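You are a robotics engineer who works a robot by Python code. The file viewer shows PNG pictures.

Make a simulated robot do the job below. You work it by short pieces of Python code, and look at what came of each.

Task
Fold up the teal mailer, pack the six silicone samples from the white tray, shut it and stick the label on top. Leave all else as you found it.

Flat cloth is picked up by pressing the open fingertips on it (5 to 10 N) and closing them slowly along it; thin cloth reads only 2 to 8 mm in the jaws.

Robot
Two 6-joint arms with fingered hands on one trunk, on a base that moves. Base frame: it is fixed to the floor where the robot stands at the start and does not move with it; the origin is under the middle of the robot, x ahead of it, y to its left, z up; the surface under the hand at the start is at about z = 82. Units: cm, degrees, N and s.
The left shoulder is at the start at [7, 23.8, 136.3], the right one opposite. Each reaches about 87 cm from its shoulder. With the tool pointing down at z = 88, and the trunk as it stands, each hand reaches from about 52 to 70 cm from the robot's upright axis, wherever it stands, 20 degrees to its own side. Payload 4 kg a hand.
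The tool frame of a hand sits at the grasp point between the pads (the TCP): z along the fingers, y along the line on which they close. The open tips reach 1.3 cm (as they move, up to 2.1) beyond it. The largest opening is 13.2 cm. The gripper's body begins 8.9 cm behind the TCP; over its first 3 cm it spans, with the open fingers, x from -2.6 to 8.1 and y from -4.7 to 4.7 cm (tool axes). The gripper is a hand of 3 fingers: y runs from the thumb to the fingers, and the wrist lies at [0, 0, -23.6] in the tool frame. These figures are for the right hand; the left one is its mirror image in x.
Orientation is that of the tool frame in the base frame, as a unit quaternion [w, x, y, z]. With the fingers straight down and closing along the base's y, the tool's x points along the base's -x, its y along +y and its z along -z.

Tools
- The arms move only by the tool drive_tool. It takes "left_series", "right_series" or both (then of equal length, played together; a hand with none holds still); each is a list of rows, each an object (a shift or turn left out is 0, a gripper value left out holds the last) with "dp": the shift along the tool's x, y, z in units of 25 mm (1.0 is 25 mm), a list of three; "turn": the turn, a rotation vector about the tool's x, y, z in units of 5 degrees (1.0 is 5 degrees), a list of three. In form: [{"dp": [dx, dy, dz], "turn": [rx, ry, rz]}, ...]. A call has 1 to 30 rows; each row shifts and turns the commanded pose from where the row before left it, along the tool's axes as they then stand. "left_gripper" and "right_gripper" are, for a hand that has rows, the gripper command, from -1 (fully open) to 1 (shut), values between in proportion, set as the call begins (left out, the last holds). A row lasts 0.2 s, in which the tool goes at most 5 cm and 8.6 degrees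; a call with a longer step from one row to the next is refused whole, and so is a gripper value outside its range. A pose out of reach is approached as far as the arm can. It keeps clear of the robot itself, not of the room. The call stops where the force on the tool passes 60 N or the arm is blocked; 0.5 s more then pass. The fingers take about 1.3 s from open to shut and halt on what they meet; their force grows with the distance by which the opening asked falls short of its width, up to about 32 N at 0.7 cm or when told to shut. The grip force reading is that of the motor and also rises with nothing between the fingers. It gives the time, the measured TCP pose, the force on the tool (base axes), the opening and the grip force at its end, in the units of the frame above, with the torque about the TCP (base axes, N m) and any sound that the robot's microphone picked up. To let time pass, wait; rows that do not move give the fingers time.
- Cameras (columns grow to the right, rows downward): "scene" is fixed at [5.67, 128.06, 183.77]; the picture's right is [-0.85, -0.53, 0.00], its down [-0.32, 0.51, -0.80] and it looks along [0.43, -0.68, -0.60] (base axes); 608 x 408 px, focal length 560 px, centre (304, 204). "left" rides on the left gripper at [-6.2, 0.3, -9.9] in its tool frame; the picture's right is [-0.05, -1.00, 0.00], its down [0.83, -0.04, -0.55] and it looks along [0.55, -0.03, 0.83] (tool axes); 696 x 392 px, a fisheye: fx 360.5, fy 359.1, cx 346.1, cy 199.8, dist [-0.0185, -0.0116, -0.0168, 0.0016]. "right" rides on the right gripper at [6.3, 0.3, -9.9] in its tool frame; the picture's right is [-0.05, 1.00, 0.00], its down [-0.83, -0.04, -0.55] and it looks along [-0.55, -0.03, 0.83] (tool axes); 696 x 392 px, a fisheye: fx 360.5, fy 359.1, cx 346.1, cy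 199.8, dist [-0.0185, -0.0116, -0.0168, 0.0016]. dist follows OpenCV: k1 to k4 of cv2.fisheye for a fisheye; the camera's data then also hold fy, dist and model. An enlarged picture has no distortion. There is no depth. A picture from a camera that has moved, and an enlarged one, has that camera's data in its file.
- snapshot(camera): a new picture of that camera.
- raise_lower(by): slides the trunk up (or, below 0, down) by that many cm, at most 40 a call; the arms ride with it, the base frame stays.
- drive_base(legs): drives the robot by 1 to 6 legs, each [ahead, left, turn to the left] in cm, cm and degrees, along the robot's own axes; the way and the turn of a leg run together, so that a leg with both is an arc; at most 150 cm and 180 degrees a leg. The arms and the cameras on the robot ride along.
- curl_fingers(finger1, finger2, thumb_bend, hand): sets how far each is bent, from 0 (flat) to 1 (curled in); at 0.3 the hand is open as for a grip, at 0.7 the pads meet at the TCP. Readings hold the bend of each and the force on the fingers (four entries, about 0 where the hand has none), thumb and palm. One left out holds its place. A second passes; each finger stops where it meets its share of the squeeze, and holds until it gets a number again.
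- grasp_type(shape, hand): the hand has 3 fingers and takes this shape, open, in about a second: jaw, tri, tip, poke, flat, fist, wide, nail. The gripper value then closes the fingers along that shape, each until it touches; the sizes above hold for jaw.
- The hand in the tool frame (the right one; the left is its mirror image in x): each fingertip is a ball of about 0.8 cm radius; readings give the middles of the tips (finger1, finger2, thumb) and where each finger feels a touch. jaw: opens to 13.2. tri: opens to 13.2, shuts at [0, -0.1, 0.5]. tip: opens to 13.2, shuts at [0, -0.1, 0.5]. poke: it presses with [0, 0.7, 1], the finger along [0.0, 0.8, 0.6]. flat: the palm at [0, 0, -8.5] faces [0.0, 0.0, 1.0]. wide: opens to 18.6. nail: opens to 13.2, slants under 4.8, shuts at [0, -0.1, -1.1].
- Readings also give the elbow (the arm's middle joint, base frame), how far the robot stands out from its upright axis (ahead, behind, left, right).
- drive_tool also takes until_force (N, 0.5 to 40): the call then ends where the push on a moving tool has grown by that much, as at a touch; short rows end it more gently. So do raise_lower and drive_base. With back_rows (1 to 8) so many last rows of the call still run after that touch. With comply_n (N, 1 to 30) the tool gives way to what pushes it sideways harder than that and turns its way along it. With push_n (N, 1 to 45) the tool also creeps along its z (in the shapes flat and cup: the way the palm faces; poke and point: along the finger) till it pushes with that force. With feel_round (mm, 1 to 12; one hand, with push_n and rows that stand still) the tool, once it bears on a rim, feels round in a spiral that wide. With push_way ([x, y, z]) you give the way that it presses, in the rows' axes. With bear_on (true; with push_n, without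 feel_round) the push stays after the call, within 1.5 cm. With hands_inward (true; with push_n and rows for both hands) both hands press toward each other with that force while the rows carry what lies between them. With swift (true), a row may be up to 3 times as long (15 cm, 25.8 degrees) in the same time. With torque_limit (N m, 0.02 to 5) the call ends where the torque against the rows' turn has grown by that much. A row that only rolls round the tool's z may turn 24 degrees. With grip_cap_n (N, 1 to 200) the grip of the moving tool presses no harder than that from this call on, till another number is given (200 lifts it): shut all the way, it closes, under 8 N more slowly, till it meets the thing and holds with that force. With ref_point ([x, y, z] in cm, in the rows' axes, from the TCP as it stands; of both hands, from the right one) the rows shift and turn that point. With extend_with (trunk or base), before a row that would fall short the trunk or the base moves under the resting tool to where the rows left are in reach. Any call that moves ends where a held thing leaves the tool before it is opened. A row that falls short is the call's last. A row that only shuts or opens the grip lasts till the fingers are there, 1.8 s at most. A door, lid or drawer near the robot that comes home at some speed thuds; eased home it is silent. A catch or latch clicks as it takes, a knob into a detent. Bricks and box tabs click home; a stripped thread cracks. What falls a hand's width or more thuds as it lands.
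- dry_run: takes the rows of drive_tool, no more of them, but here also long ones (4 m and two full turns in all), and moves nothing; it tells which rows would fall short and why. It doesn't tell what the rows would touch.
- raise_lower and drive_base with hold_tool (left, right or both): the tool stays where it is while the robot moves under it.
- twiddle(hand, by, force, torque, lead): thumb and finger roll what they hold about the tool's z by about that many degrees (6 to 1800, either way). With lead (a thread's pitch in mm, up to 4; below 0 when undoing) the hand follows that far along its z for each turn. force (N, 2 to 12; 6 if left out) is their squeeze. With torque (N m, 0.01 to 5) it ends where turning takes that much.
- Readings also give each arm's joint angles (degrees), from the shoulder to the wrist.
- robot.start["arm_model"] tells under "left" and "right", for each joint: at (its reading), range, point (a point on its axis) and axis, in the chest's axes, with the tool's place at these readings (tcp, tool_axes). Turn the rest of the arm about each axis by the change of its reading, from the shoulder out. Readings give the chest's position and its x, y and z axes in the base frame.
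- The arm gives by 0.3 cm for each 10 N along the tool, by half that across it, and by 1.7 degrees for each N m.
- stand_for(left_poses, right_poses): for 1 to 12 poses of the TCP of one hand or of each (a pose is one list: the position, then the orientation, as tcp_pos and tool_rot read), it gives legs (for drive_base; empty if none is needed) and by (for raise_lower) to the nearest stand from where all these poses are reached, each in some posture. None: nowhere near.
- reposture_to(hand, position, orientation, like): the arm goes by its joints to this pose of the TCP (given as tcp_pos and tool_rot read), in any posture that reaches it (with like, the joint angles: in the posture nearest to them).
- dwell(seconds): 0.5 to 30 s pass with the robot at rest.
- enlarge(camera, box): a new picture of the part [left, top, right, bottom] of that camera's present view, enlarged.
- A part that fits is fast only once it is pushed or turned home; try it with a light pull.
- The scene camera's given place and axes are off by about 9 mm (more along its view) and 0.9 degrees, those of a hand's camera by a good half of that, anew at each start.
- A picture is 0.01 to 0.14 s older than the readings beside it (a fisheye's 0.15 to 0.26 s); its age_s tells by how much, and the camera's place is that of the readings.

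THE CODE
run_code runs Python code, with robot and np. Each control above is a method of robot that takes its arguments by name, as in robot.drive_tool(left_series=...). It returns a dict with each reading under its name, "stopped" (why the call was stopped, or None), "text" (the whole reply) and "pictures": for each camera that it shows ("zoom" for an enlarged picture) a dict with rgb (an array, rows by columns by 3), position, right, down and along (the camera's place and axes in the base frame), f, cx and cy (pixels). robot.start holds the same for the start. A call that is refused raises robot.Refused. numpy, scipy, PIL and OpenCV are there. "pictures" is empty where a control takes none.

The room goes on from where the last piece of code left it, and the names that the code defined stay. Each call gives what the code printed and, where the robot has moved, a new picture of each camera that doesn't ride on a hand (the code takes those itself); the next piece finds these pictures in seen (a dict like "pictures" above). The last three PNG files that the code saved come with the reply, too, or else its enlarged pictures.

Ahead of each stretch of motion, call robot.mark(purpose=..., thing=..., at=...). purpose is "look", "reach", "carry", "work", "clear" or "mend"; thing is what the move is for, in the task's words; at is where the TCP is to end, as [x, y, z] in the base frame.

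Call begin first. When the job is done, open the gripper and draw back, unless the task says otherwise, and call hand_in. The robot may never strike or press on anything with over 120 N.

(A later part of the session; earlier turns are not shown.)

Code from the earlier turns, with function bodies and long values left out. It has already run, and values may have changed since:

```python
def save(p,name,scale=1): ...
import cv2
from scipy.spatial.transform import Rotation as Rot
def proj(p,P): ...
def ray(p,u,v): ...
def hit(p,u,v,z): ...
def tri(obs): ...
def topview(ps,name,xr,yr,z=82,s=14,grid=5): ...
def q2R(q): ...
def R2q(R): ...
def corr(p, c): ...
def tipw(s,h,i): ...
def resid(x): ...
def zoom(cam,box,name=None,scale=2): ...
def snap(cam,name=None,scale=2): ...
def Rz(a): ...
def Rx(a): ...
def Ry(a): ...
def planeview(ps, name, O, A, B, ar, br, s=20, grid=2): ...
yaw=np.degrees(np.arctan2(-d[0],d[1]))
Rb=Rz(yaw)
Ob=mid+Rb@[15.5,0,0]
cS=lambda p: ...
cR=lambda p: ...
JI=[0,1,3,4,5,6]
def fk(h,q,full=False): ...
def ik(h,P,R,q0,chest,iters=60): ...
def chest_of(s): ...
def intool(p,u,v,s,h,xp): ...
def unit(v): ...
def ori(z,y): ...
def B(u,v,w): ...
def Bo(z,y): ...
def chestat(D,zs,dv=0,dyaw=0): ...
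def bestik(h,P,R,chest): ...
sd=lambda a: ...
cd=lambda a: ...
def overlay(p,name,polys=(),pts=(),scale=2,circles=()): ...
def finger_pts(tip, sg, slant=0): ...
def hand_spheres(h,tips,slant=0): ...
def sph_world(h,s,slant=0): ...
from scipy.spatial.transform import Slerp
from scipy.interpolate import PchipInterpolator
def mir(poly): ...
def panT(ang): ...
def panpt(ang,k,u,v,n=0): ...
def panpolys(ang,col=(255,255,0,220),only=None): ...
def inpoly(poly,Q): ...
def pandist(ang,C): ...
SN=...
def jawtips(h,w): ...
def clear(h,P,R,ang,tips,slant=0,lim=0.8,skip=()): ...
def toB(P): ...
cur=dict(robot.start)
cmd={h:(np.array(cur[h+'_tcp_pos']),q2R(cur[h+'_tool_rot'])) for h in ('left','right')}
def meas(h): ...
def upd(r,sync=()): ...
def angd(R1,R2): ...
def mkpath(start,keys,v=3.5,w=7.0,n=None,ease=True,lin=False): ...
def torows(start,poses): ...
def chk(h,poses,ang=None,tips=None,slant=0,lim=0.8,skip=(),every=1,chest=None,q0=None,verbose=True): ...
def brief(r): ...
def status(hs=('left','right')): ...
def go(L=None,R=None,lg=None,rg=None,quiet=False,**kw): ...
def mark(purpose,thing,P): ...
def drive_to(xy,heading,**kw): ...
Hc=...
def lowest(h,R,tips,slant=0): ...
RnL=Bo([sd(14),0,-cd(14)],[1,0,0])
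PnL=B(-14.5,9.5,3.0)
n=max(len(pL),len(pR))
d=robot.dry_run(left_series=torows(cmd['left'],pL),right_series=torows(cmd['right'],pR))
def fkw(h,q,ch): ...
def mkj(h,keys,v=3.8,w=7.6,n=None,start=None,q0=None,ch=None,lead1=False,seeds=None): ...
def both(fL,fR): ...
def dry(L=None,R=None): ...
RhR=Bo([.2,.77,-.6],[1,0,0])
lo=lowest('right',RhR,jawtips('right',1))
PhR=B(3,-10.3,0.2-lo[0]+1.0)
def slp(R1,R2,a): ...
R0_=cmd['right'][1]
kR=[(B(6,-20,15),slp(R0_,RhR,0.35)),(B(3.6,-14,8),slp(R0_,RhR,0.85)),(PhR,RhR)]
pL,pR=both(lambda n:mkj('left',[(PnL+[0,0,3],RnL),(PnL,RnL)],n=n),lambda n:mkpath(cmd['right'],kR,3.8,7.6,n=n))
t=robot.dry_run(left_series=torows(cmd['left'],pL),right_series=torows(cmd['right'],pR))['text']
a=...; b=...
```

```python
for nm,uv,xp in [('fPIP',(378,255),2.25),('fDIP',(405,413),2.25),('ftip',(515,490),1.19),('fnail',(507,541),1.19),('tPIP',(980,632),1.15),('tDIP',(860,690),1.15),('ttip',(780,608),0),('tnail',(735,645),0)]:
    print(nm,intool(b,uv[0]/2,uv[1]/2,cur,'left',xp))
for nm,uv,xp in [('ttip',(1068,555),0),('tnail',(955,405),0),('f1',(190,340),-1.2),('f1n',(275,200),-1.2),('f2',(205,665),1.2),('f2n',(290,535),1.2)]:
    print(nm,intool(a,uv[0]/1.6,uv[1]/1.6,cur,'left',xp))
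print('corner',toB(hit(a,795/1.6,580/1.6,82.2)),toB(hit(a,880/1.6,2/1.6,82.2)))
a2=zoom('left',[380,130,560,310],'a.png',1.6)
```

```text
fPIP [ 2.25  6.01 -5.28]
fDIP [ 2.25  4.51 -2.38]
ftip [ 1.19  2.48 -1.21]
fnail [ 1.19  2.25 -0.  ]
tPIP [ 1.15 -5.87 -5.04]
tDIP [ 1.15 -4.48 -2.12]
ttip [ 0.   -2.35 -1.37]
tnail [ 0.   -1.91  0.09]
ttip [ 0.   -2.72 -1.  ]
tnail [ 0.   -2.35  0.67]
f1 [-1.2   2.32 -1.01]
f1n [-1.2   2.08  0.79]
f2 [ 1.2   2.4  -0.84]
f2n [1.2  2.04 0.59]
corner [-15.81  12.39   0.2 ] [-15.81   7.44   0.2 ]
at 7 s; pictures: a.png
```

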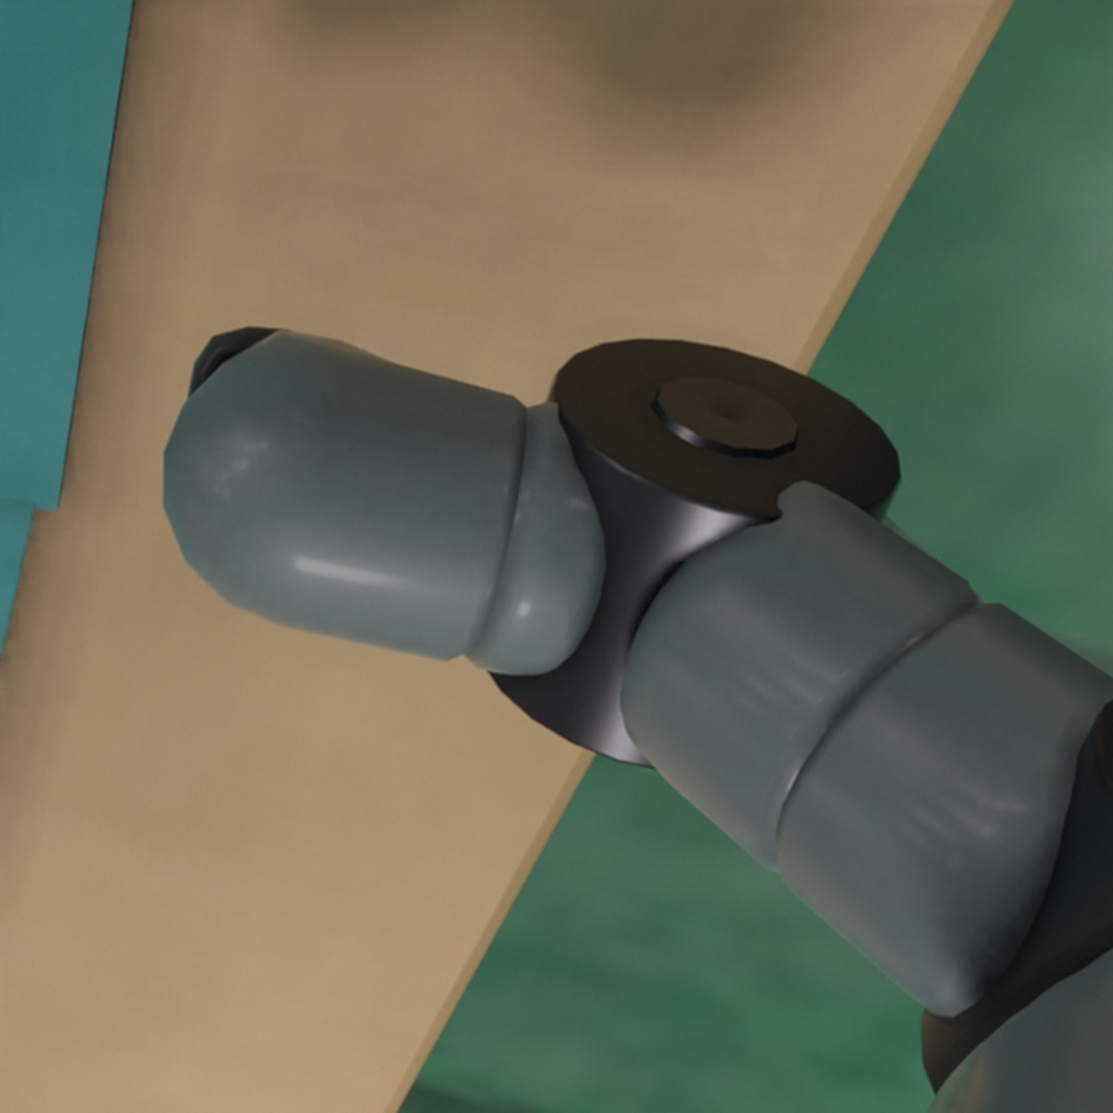

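```python
def press(h,N,way=(0,0,-1),n=7,bear=True,poses=None,**kw):
    P,R=cmd[h]; poses=poses or [(P,R)]*n
    pw=[round(float(x),4) for x in R.T@unit(way)]
    a=dict(push_n=N,push_way=pw,**kw)
    if bear: a['bear_on']=True
    return go(L=poses,**a) if h=='left' else go(R=poses,**a)
mark('work','hold the base of the teal mailer down',B(3,-10.3,2))
r=press('right',10); print(cur['right_fingertips'])
mark('reach','edge of the front wall',B(-14.5,9.5,0.6))
P,R=cmd['left']
r=go(L=mkpath(cmd['left'],[(P+[0,0,-1.7],R)],v=1.0))
r=press('left',3,bear=False,n=6); print(cur['left_fingertips']); status()
a=zoom('left',[330,110,510,290],'a.png',1.6)
b=zoom('scene',[330,225,400,272],'b.png')
```

```text
t 9.2 stopped: None
right B [  3.11 -10.54   2.24] err [ 0.11 -0.24 -0.85] 0.81 F [-0.96 -0.75 11.7 ] w 1.04 ff [0.0, 11.4, 0.0, 0.1, 0.0, 0.0] q [ 23.4  -8.9  53.1  47.1 -68.4 -10.2]
   | left_mean force: [-0.09, 0.1, -0.06] | right_mean force: [-0.2, -0.54, 6.14] | right_still pressing with: 10 | right_touch: [-, [-1.58, 1.02, 1.43], -] | right joints allow a turn about the tool's z of: [180.0, -160.0]
[[1.22, 1.36, 0.53], [-1.13, 1.08, 0.37], [-0.08, -1.41, 0.34]]
t 10.4 stopped: None
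left B [-14.76   9.36   1.5 ] err [-0.26 -0.14  0.2 ] 0.16 F [-0.18 -0.31  0.1 ] w 3.33 ff [0.0, 0.0, 0.0, 0.0, 0.1, 0.0] q [-18.2  -6.3 116.2  -6.2 -83.8   0.2]
   | right_still pressing with: 10 | right_touch: [-, [-1.58, 1.04, 1.41], -] | left joints allow a turn about the tool's z of: [170.0, -170.0]
t 11.9 stopped: None
left B [-14.63   9.33   0.93] err [-0.13 -0.17 -0.37] 0.18 F [ 0.31 -0.18  0.6 ] w 3.33 ff [0.0, 0.1, 0.1, 0.0, 0.0, 0.0] q [-18.1  -6.2 115.1  -6.1 -82.8   0.3]
   | left_mean force: [-0.25, 0.08, 0.49] | right_mean force: [-3.49, -0.66, 10.68] | right_still pressing with: 10 | right_touch: [-, [-1.59, 1.02, 1.4], -] | left joints allow a turn about the tool's z of: [170.0, -170.0]
[[-1.21, 2.43, -1.07], [1.19, 2.43, -1.14], [0.02, -2.54, -1.18]]
t 11.9 stopped: None
left B [-14.63   9.33   0.93] err [0. 0. 0.] 0.0 F [ 0.31 -0.18  0.6 ] w 3.33 ff [0.0, 0.1, 0.1, 0.0, 0.0, 0.0] q [-18.1  -6.2 115.1  -6.1 -82.8   0.3]
right B [  2.98 -10.36   2.23] err [-0.13  0.18 -0.01] 0.38 F [-4.05 -1.02 10.6 ] w 1.05 ff [0.0, 10.3, 0.1, 0.0, 0.0, 0.0] q [ 23.4  -8.8  53.2  47.1 -68.7 -10.1]
   | left_mean force: [-0.25, 0.08, 0.49] | right_mean force: [-3.49, -0.66, 10.68] | right_still pressing with: 10 | right_touch: [-, [-1.59, 1.02, 1.4], -] | left joints allow a turn about the tool's z of: [170.0, -170.0]
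at 12 s; pictures: scene, a.png, b.png
```

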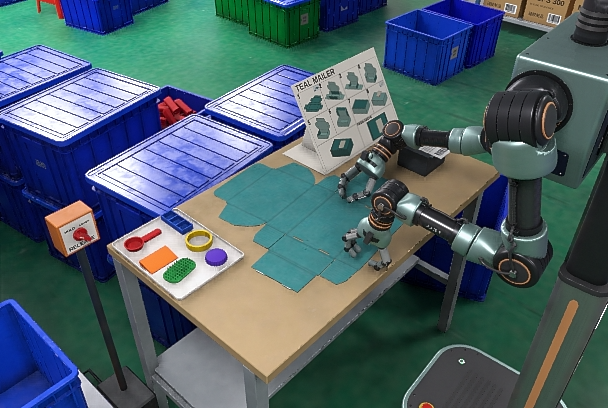

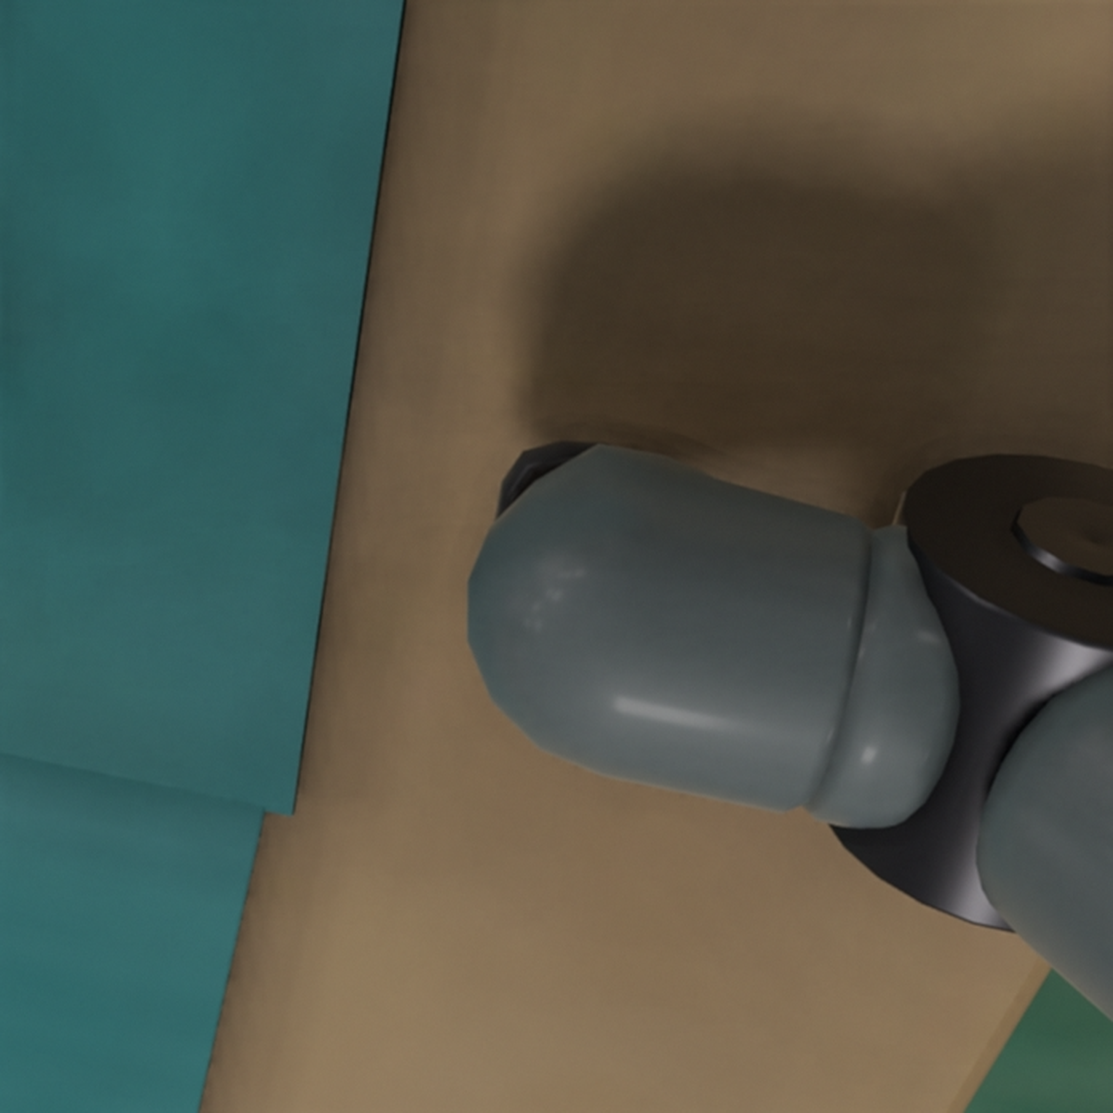

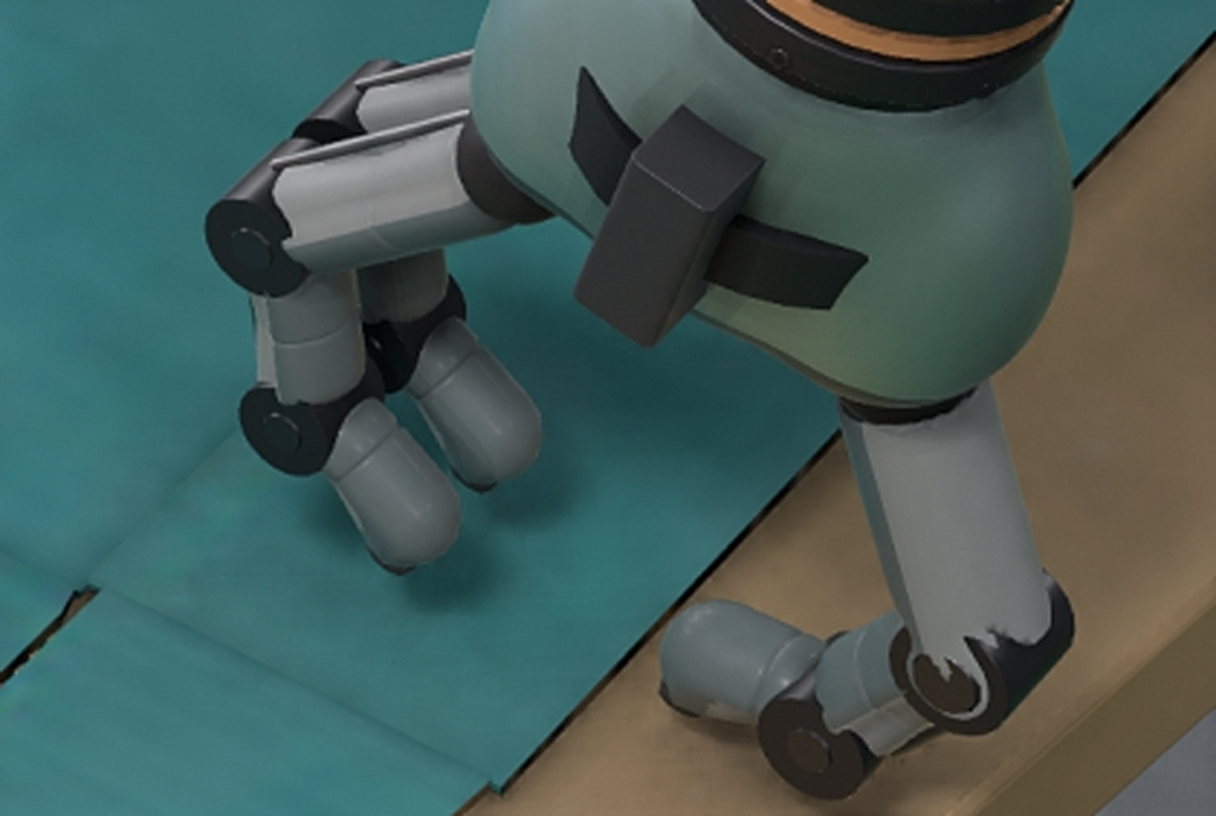

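```python
P,R=cmd['left']; U=Rb[:,0]; V=Rb[:,1]; W=np.array([0,0,1.])
mark('work','get the nail under the front wall',B(-13.7,9.4,0.5))
poses=[(P-W*0.15,R),(P-W*0.3,R)]+[(P-W*0.3,R)]*4+[(P-W*0.3+U*0.2*i,R) for i in range(1,5)]+[(P-W*0.3+U*0.8,R)]*2
r=press('left',3,bear=False,poses=poses); print(cur['left_fingertips'])
a=zoom('left',[330,110,510,290],'a.png',1.6)
b=zoom('scene',[345,235,400,272],'b.png')
```

```text
t 14.6 stopped: None
left B [-13.98   9.34   0.45] err [-0.15  0.02 -0.18] 0.23 F [-0.67 -0.64  2.3 ] w 3.31 ff [0.1, 0.0, 0.0, 0.0, 3.2, 0.0] q [-16.7  -5.7 113.   -5.8 -82.4   0.7]
   | left_mean force: [-1.23, -0.01, 3.31] | left_touch: [-, -, [0.0, -4.82, -0.87]] | right_mean force: [-4.26, -0.68, 10.52] | right_still pressing with: 10 | right_touch: [-, [-1.65, 1.25, 1.48], -] | left joints allow a turn about the tool's z of: [170.0, -170.0]
[[-1.21, 2.43, -1.07], [1.19, 2.43, -1.14], [0.01, -2.56, -1.22]]
at 15 s; pictures: scene, a.png, b.png
```

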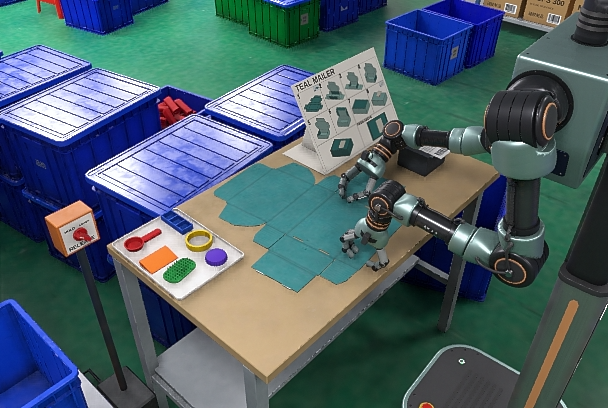

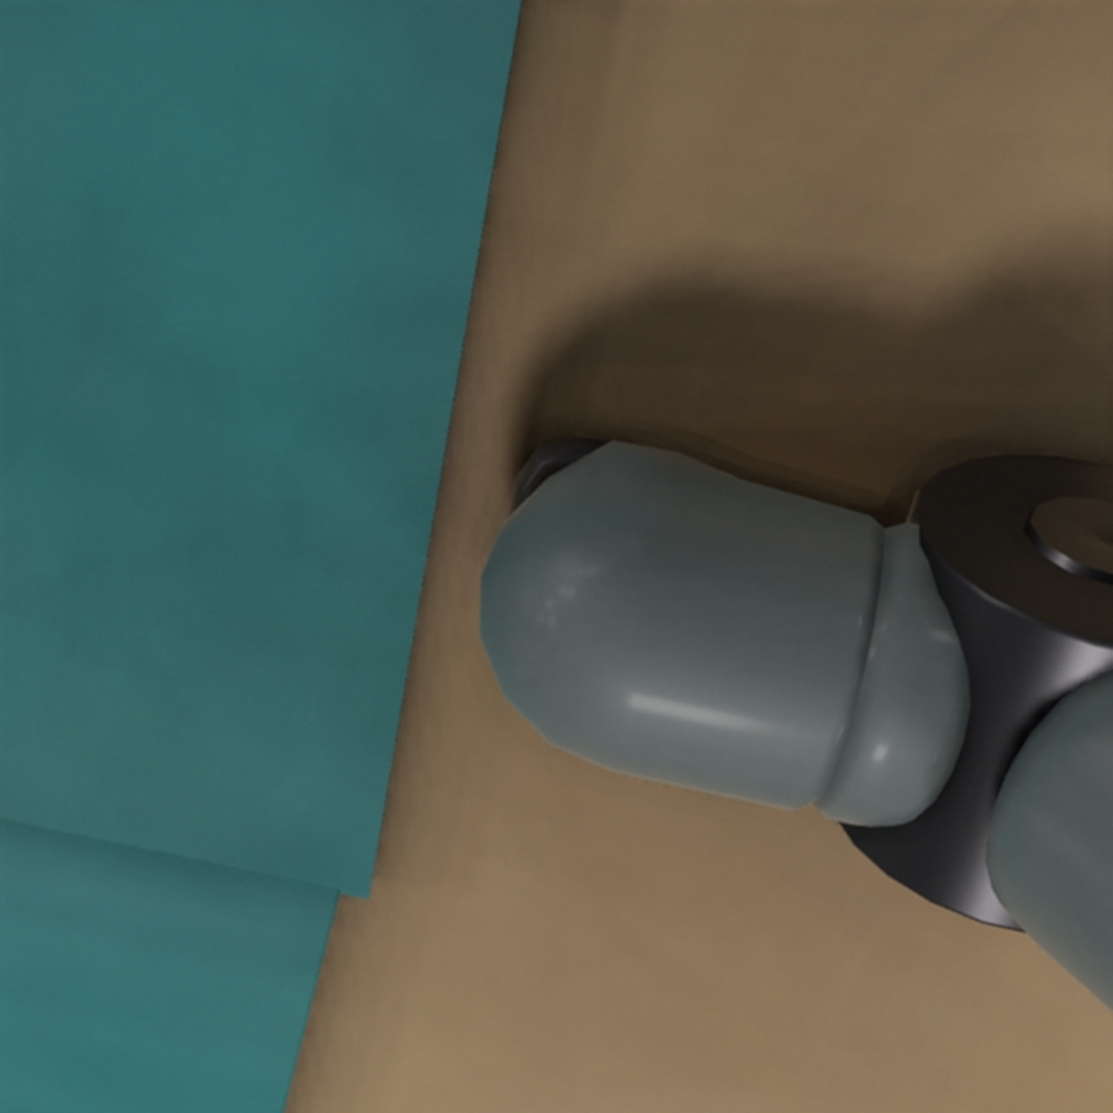

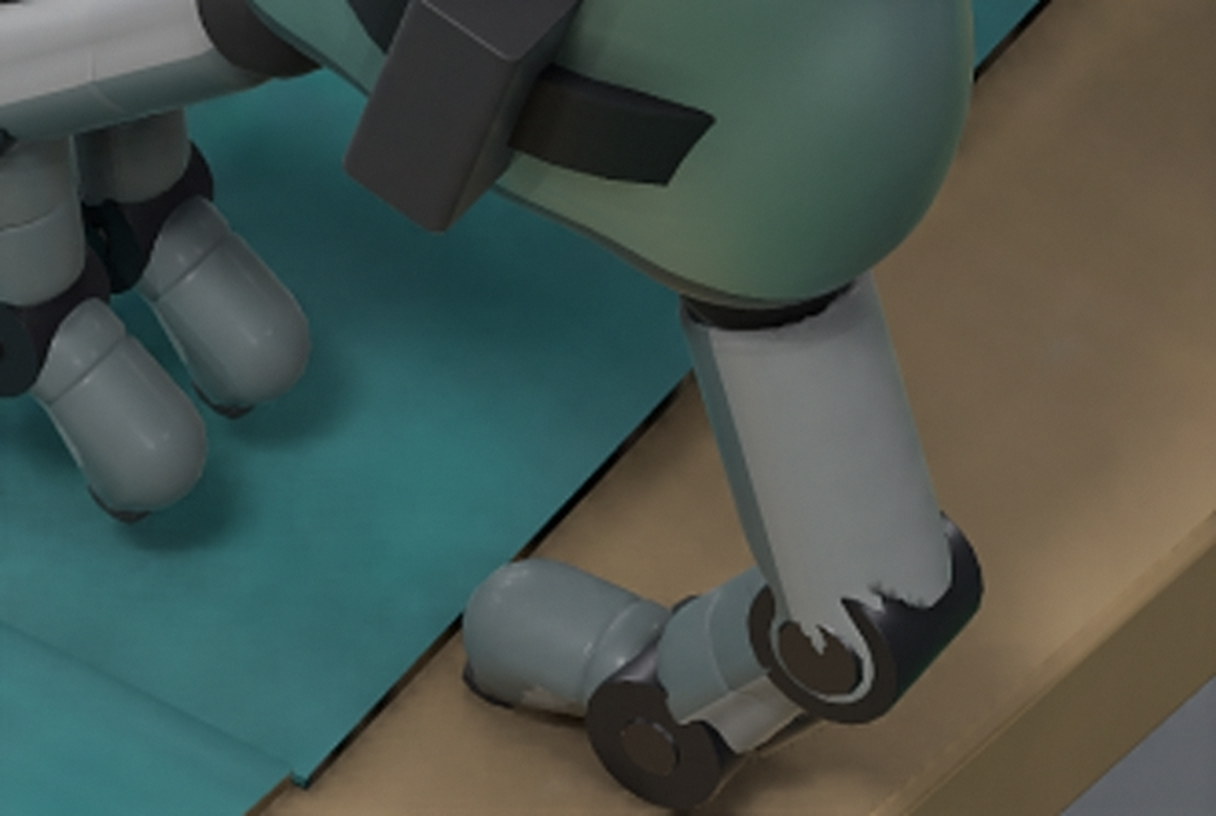

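```python
P,R=cmd['left']; NT=np.array([0,-2.1,-0.1])
N0=P+R@NT; poses=[]
for tl,du in [(11.5,0.03),(9,0.1),(8,0.2),(8,0.35),(8,0.5),(8,0.65),(8,0.8),(8,0.8),(8,0.8)]:
    R2=Bo([sd(tl),0,-cd(tl)],[1,0,0]); poses.append((N0+U*du-W*0.05-R2@NT,R2))
r=press('left',3,bear=False,poses=poses); print(cur['left_fingertips'])
a=zoom('left',[330,110,510,290],'a.png',1.6)
b=zoom('scene',[345,235,400,272],'b.png')
```

```text
t 16.9 stopped: None
left B [-13.32   9.34   0.17] err [-0.17 -0.01 -0.01] 0.32 F [-2.41  0.17  3.8 ] w 3.39 ff [0.0, 0.1, 0.1, 0.1, 4.8, 0.0] q [-10.8  -4.6 108.4  -4.7 -89.8   1.5]
   | left_mean force: [-2.73, 0.8, 3.84] | left_touch: [-, -, [-0.1, -2.56, -0.27]] | right_mean force: [-2.7, -0.68, 10.43] | right_still pressing with: 10 | right_touch: [-, [-1.61, 1.37, 1.52], -] | left joints allow a turn about the tool's z of: [170.0, -170.0]
[[-1.21, 2.43, -1.07], [1.19, 2.43, -1.14], [0.01, -2.56, -1.22]]
at 17 s; pictures: scene, a.png, b.png
```

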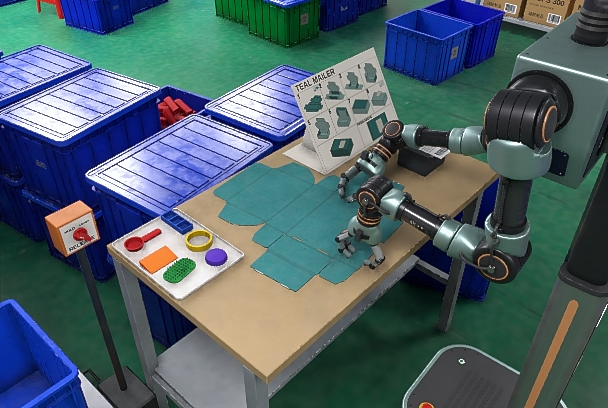

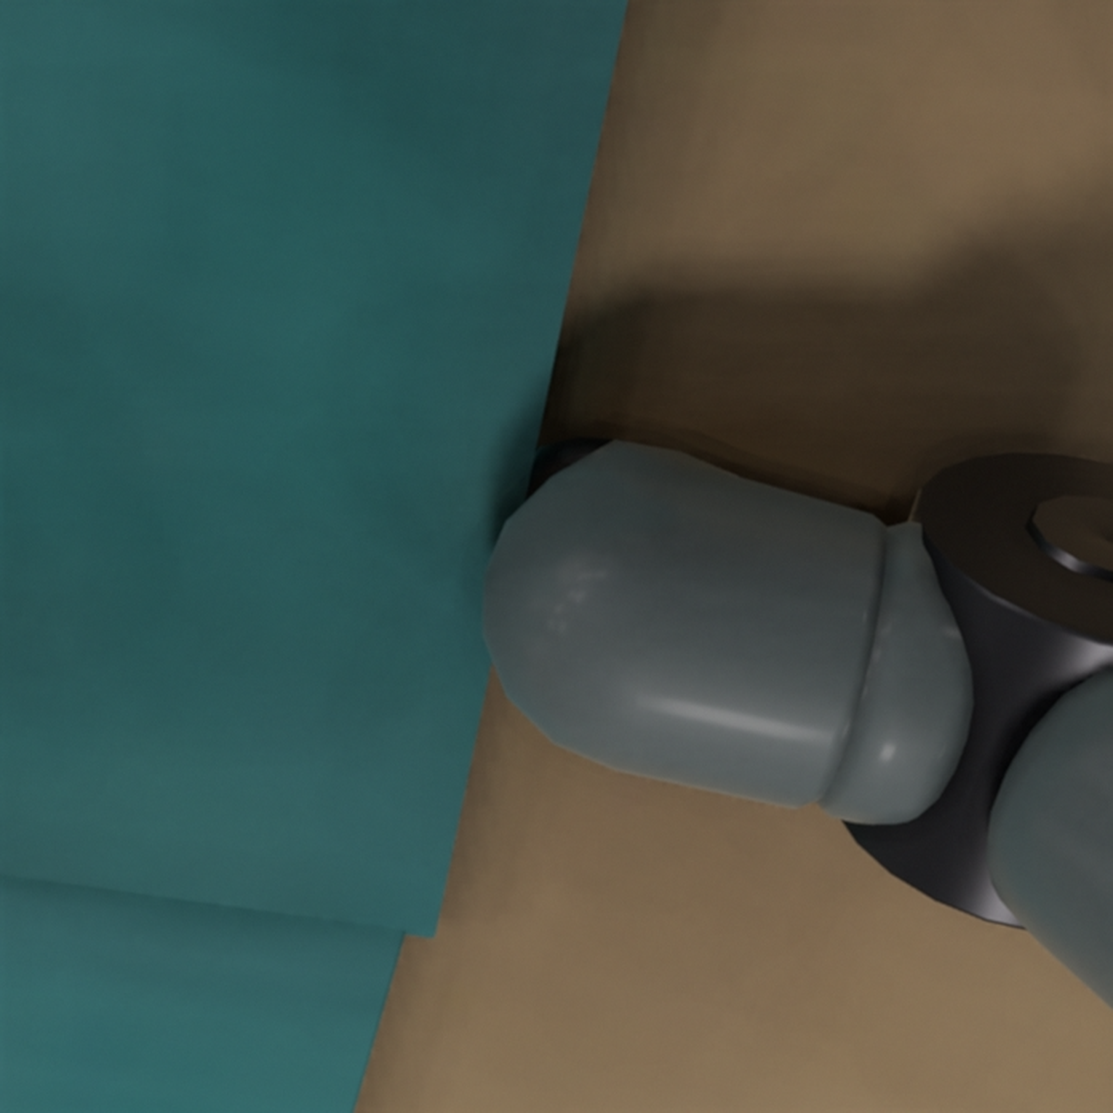

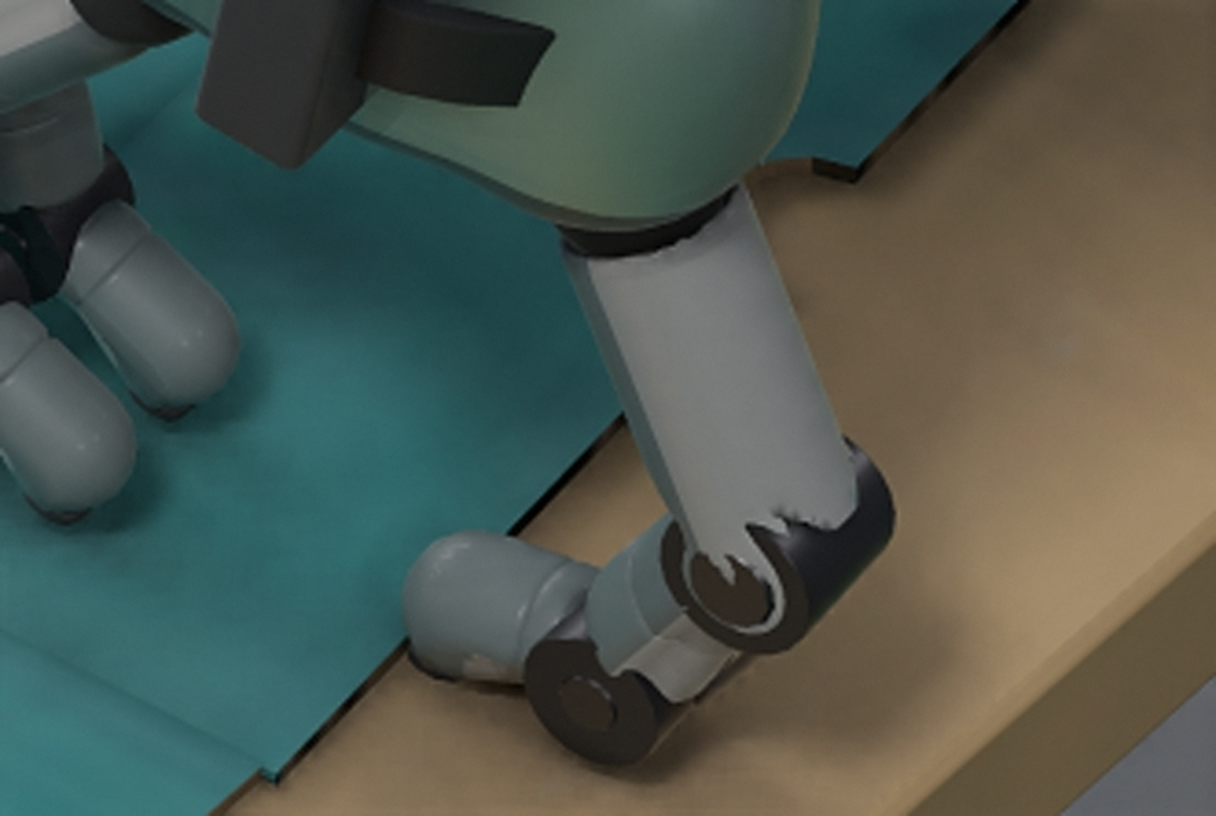

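```python
P,R=cmd['left']
poses=[(P+U*du,R) for du in (0.1,0.2,0.3,0.4,0.4,0.4)]
r=press('left',3,bear=False,poses=poses); print(cur['left_fingertips'])
a=zoom('left',[330,110,510,290],'a.png',1.6)
b=zoom('scene',[345,235,400,272],'b.png')
```

```text
t 18.6 stopped: None
left B [-12.74   9.27   0.15] err [ 0.17 -0.07 -0.02] 0.16 F [-3.47  1.11  4.  ] w 3.35 ff [0.0, 0.0, 0.0, 0.0, 6.4, 0.0] q [-10.1  -4.4 107.7  -4.6 -89.9   1.5]
   | left_mean force: [-3.53, 1.05, 3.6] | left_touch: [-, -, [-0.19, -2.38, -0.28]] | right_mean force: [0.16, -0.01, 9.3] | right_still pressing with: 10 | right_touch: [-, [-1.62, 1.36, 1.56], -] | left joints allow a turn about the tool's z of: [170.0, -170.0]
[[-1.21, 2.43, -1.07], [1.19, 2.43, -1.14], [0.01, -2.56, -1.22]]
at 19 s; pictures: scene, a.png, b.png
```

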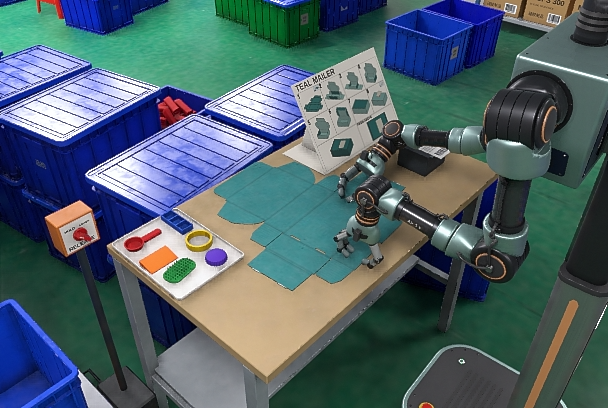

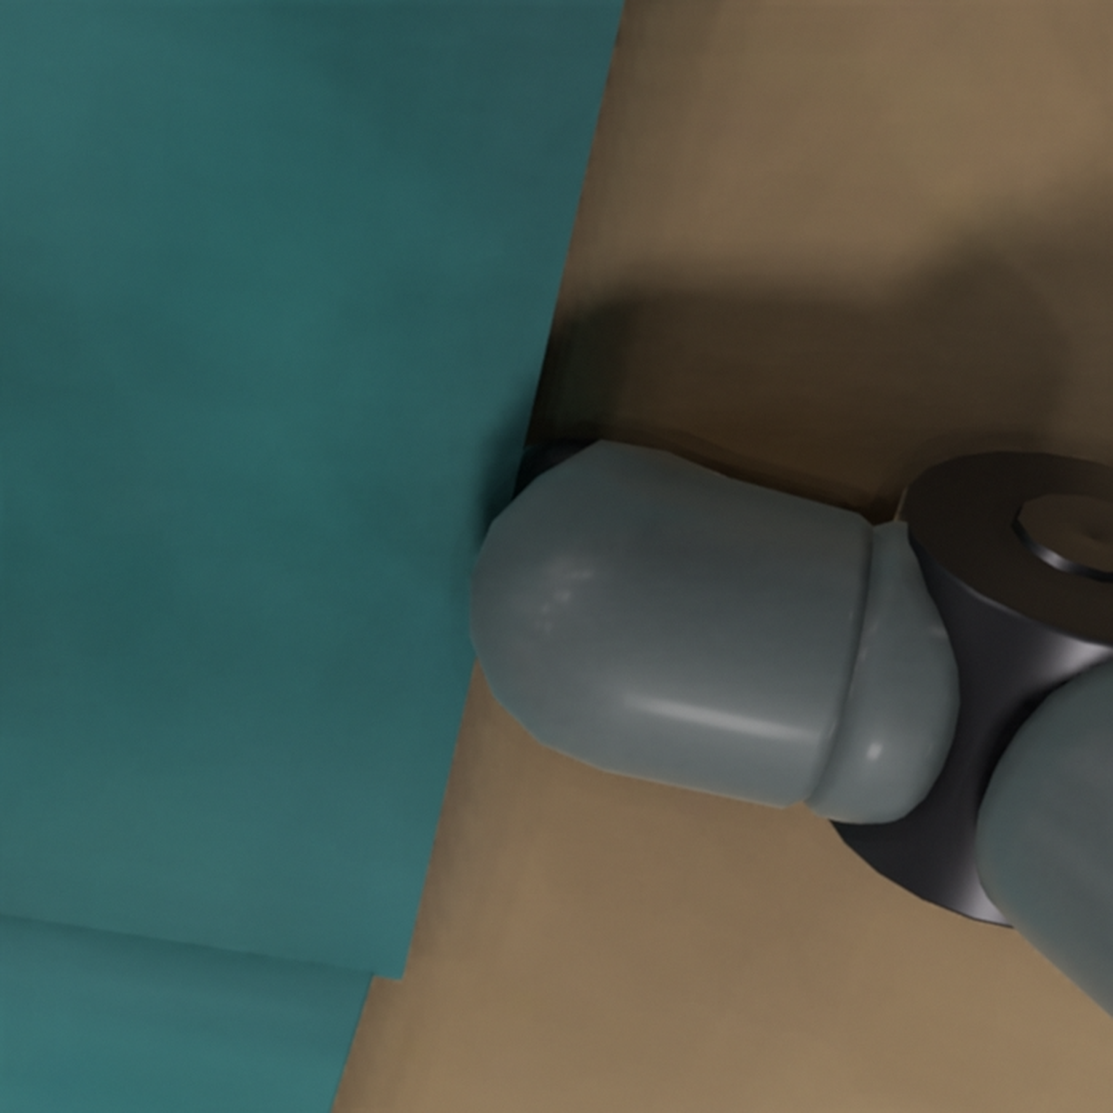

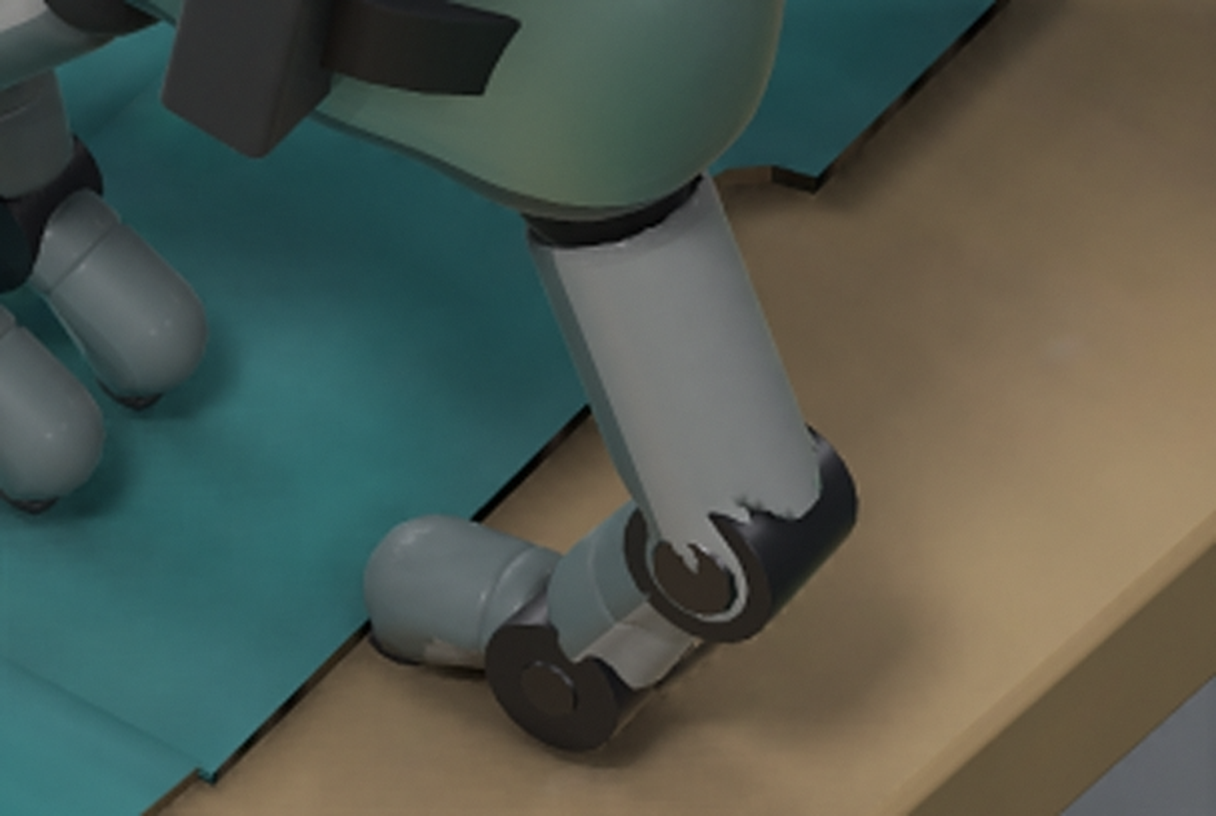

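```python
mark('work','hold the base of the teal mailer down',cmd['right'][0])
r=press('right',20,n=5)
mark('work','get the nail under the front wall',B(-12.6,9.2,0.2))
P,R=cmd['left']; N0=P+R@NT; poses=[]
for tl,du in [(6.5,-0.08),(5,-0.1),(3.5,-0.1),(3.5,-0.1),(3.5,-0.1),(3.5,-0.1)]:
    R2=Rb@Rz(-1.5)@ori([sd(tl),0,-cd(tl)],[1,0,0]); poses.append((N0+U*du-R2@NT,R2))
r=press('left',4,bear=False,poses=poses); print(cur['left_fingertips'])
a=zoom('left',[330,110,510,290],'a.png',1.6)
b=zoom('scene',[345,235,400,272],'b.png')
```

```text
t 20.1 stopped: None
right B [  3.38 -10.4    2.26] err [0.27 0.15 0.02] 0.78 F [ 1.05 -0.94 20.5 ] w 1.03 ff [0.1, 19.6, 0.0, 0.1, 0.0, 0.0] q [ 24.   -8.8  51.9  47.9 -67.5 -11.5]
   | left_mean force: [-2.9, 1.13, 1.95] | left_touch: [-, -, [-0.28, -2.1, -0.3]] | right_mean force: [1.32, -0.61, 17.53] | right_still pressing with: 20 | right_touch: [-, [-1.65, 1.08, 1.38], -] | right joints allow a turn about the tool's z of: [180.0, -160.0]
t 21.8 stopped: None
left B [-12.91   9.33  -0.08] err [-0.07  0.11 -0.08] 0.59 F [-1.31  2.03  4.7 ] w 3.28 ff [1.6, 1.7, 0.1, 0.1, 2.9, 0.0] q [ -7.1  -4.2 104.8  -4.4 -93.9   0.9]
   | left_mean force: [-0.82, 0.13, 4.65] | left_touch: [[-1.18, 1.85, -0.29], [1.07, 1.87, -0.23], [-0.11, -2.26, -0.38]] | right_mean force: [1.3, -0.45, 19.89] | right_still pressing with: 20 | right_touch: [-, [-1.53, 1.23, 1.35], -] | left joints allow a turn about the tool's z of: [170.0, -170.0]
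[[-1.21, 2.43, -1.07], [1.19, 2.43, -1.14], [-0.06, -2.48, -1.19]]
at 22 s; pictures: scene, a.png, b.png
```

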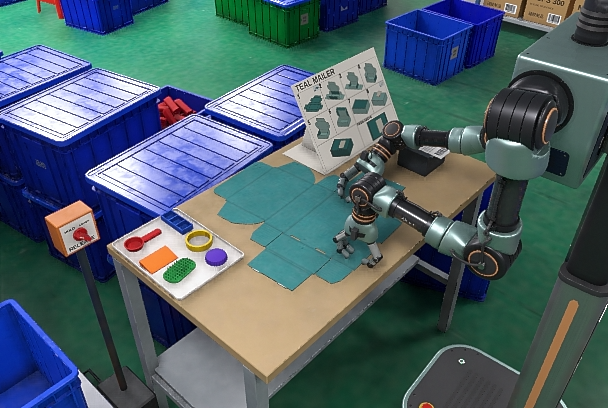

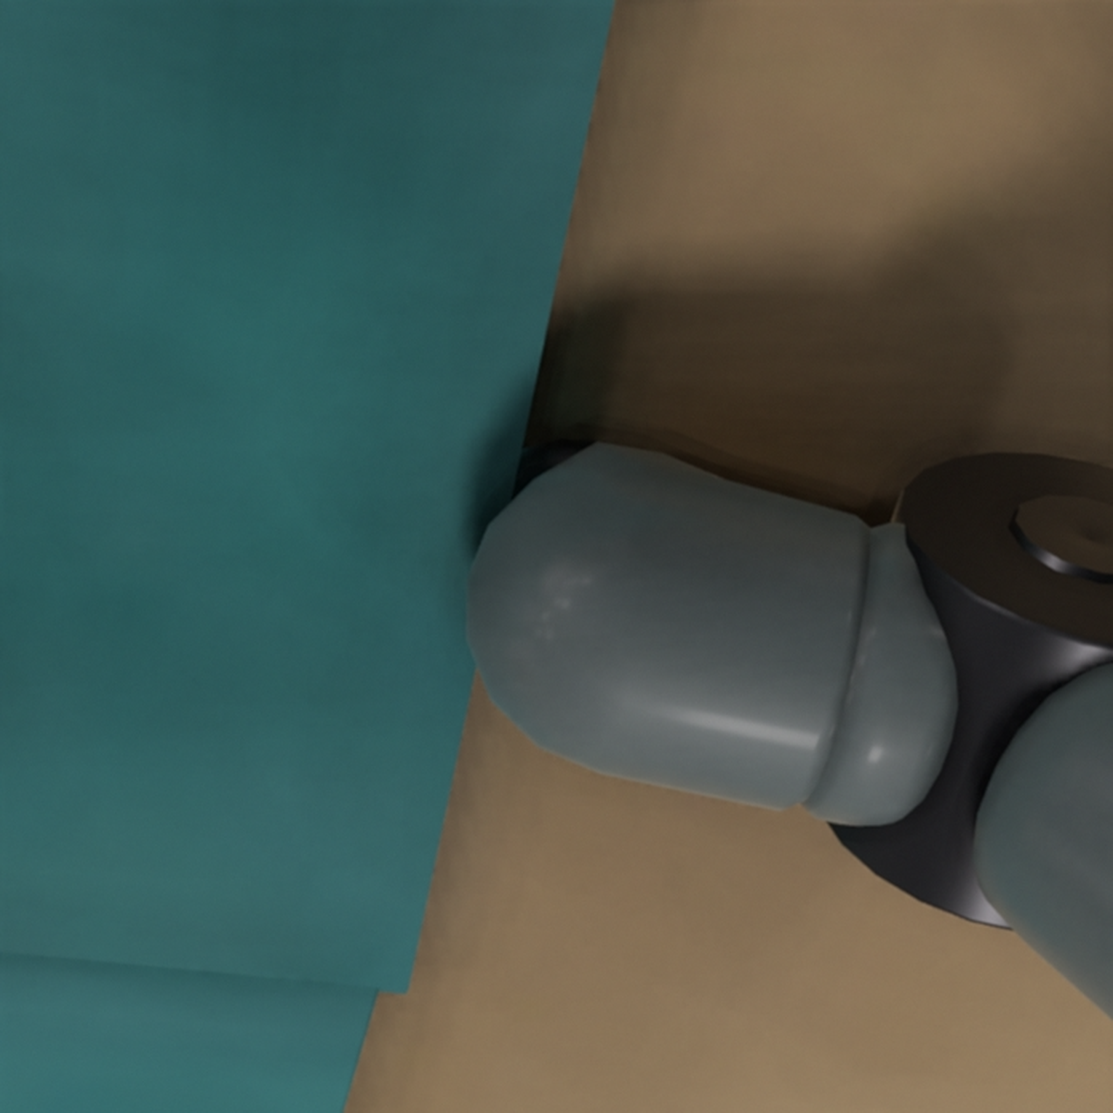

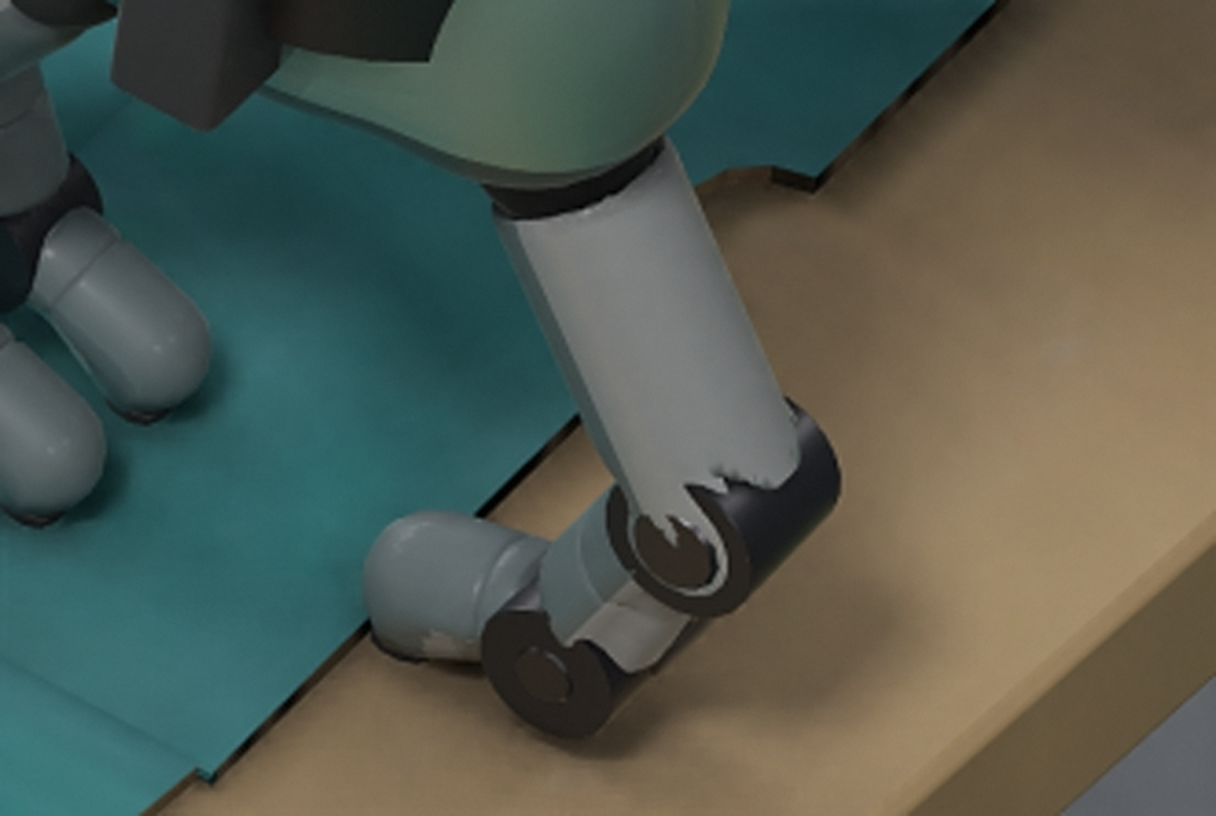

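```python
def rot_box(deg,about):
    global Ob,Rb,U,V
    Ob=np.asarray(about)+Rz(deg)@(Ob-np.asarray(about)); Ob[2]=82.1; Rb=Rz(deg)@Rb; U=Rb[:,0]; V=Rb[:,1]
e1=hit(a,408/1.6,992/1.6,82.3); e2=hit(a,613/1.6,2/1.6,82.3); print(toB(e1),toB(e2),np.degrees(np.arctan2(-(e1-e2)[0],(e1-e2)[1]))-yaw)
rot_box(-1.7,B(3.5,-10,0))
P,R=cmd['left']
poses=[(P+U*0.1,R),(P+U*0.15,R),(P+U*0.15,R)]
for hh in (0.1,0.2,0.35,0.5,0.7,0.95,1.2,1.5,1.5,1.5):
    poses.append((P+U*(0.15+7.4-np.sqrt(7.4**2-hh**2))+W*hh,R))
mark('work','fold the front wall up',poses[-1][0])
r=press('left',3,way=U,bear=False,poses=poses); print(cur['left_fingertips'])
a=zoom('left',[330,110,510,290],'a.png',1.6)
b=zoom('scene',[335,228,400,272],'b.png')
```

```text
[-14.65  12.9    0.3 ] [-14.84   6.15   0.3 ] -1.6348666118770345
t 24.7 stopped: None
left B [-12.73   8.68   1.09] err [ 0.44 -0.16 -0.23] 0.11 F [-0.08 -0.21  0.2 ] w 3.22 ff [0.0, 0.0, 0.1, 0.0, 0.0, 0.0] q [ -5.7  -4.4 105.8  -4.6 -96.4   0.8]
   | left_mean force: [0.03, -0.32, 0.31] | right_mean force: [-0.04, -0.07, 20.25] | right_still pressing with: 20 | right_touch: [-, [-1.63, 1.11, 1.36], -] | left joints allow a turn about the tool's z of: [170.0, -170.0]
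[[-1.19, 2.5, -1.0], [1.2, 2.36, -1.03], [0.02, -2.63, -1.18]]
at 25 s; pictures: scene, a.png, b.png
```

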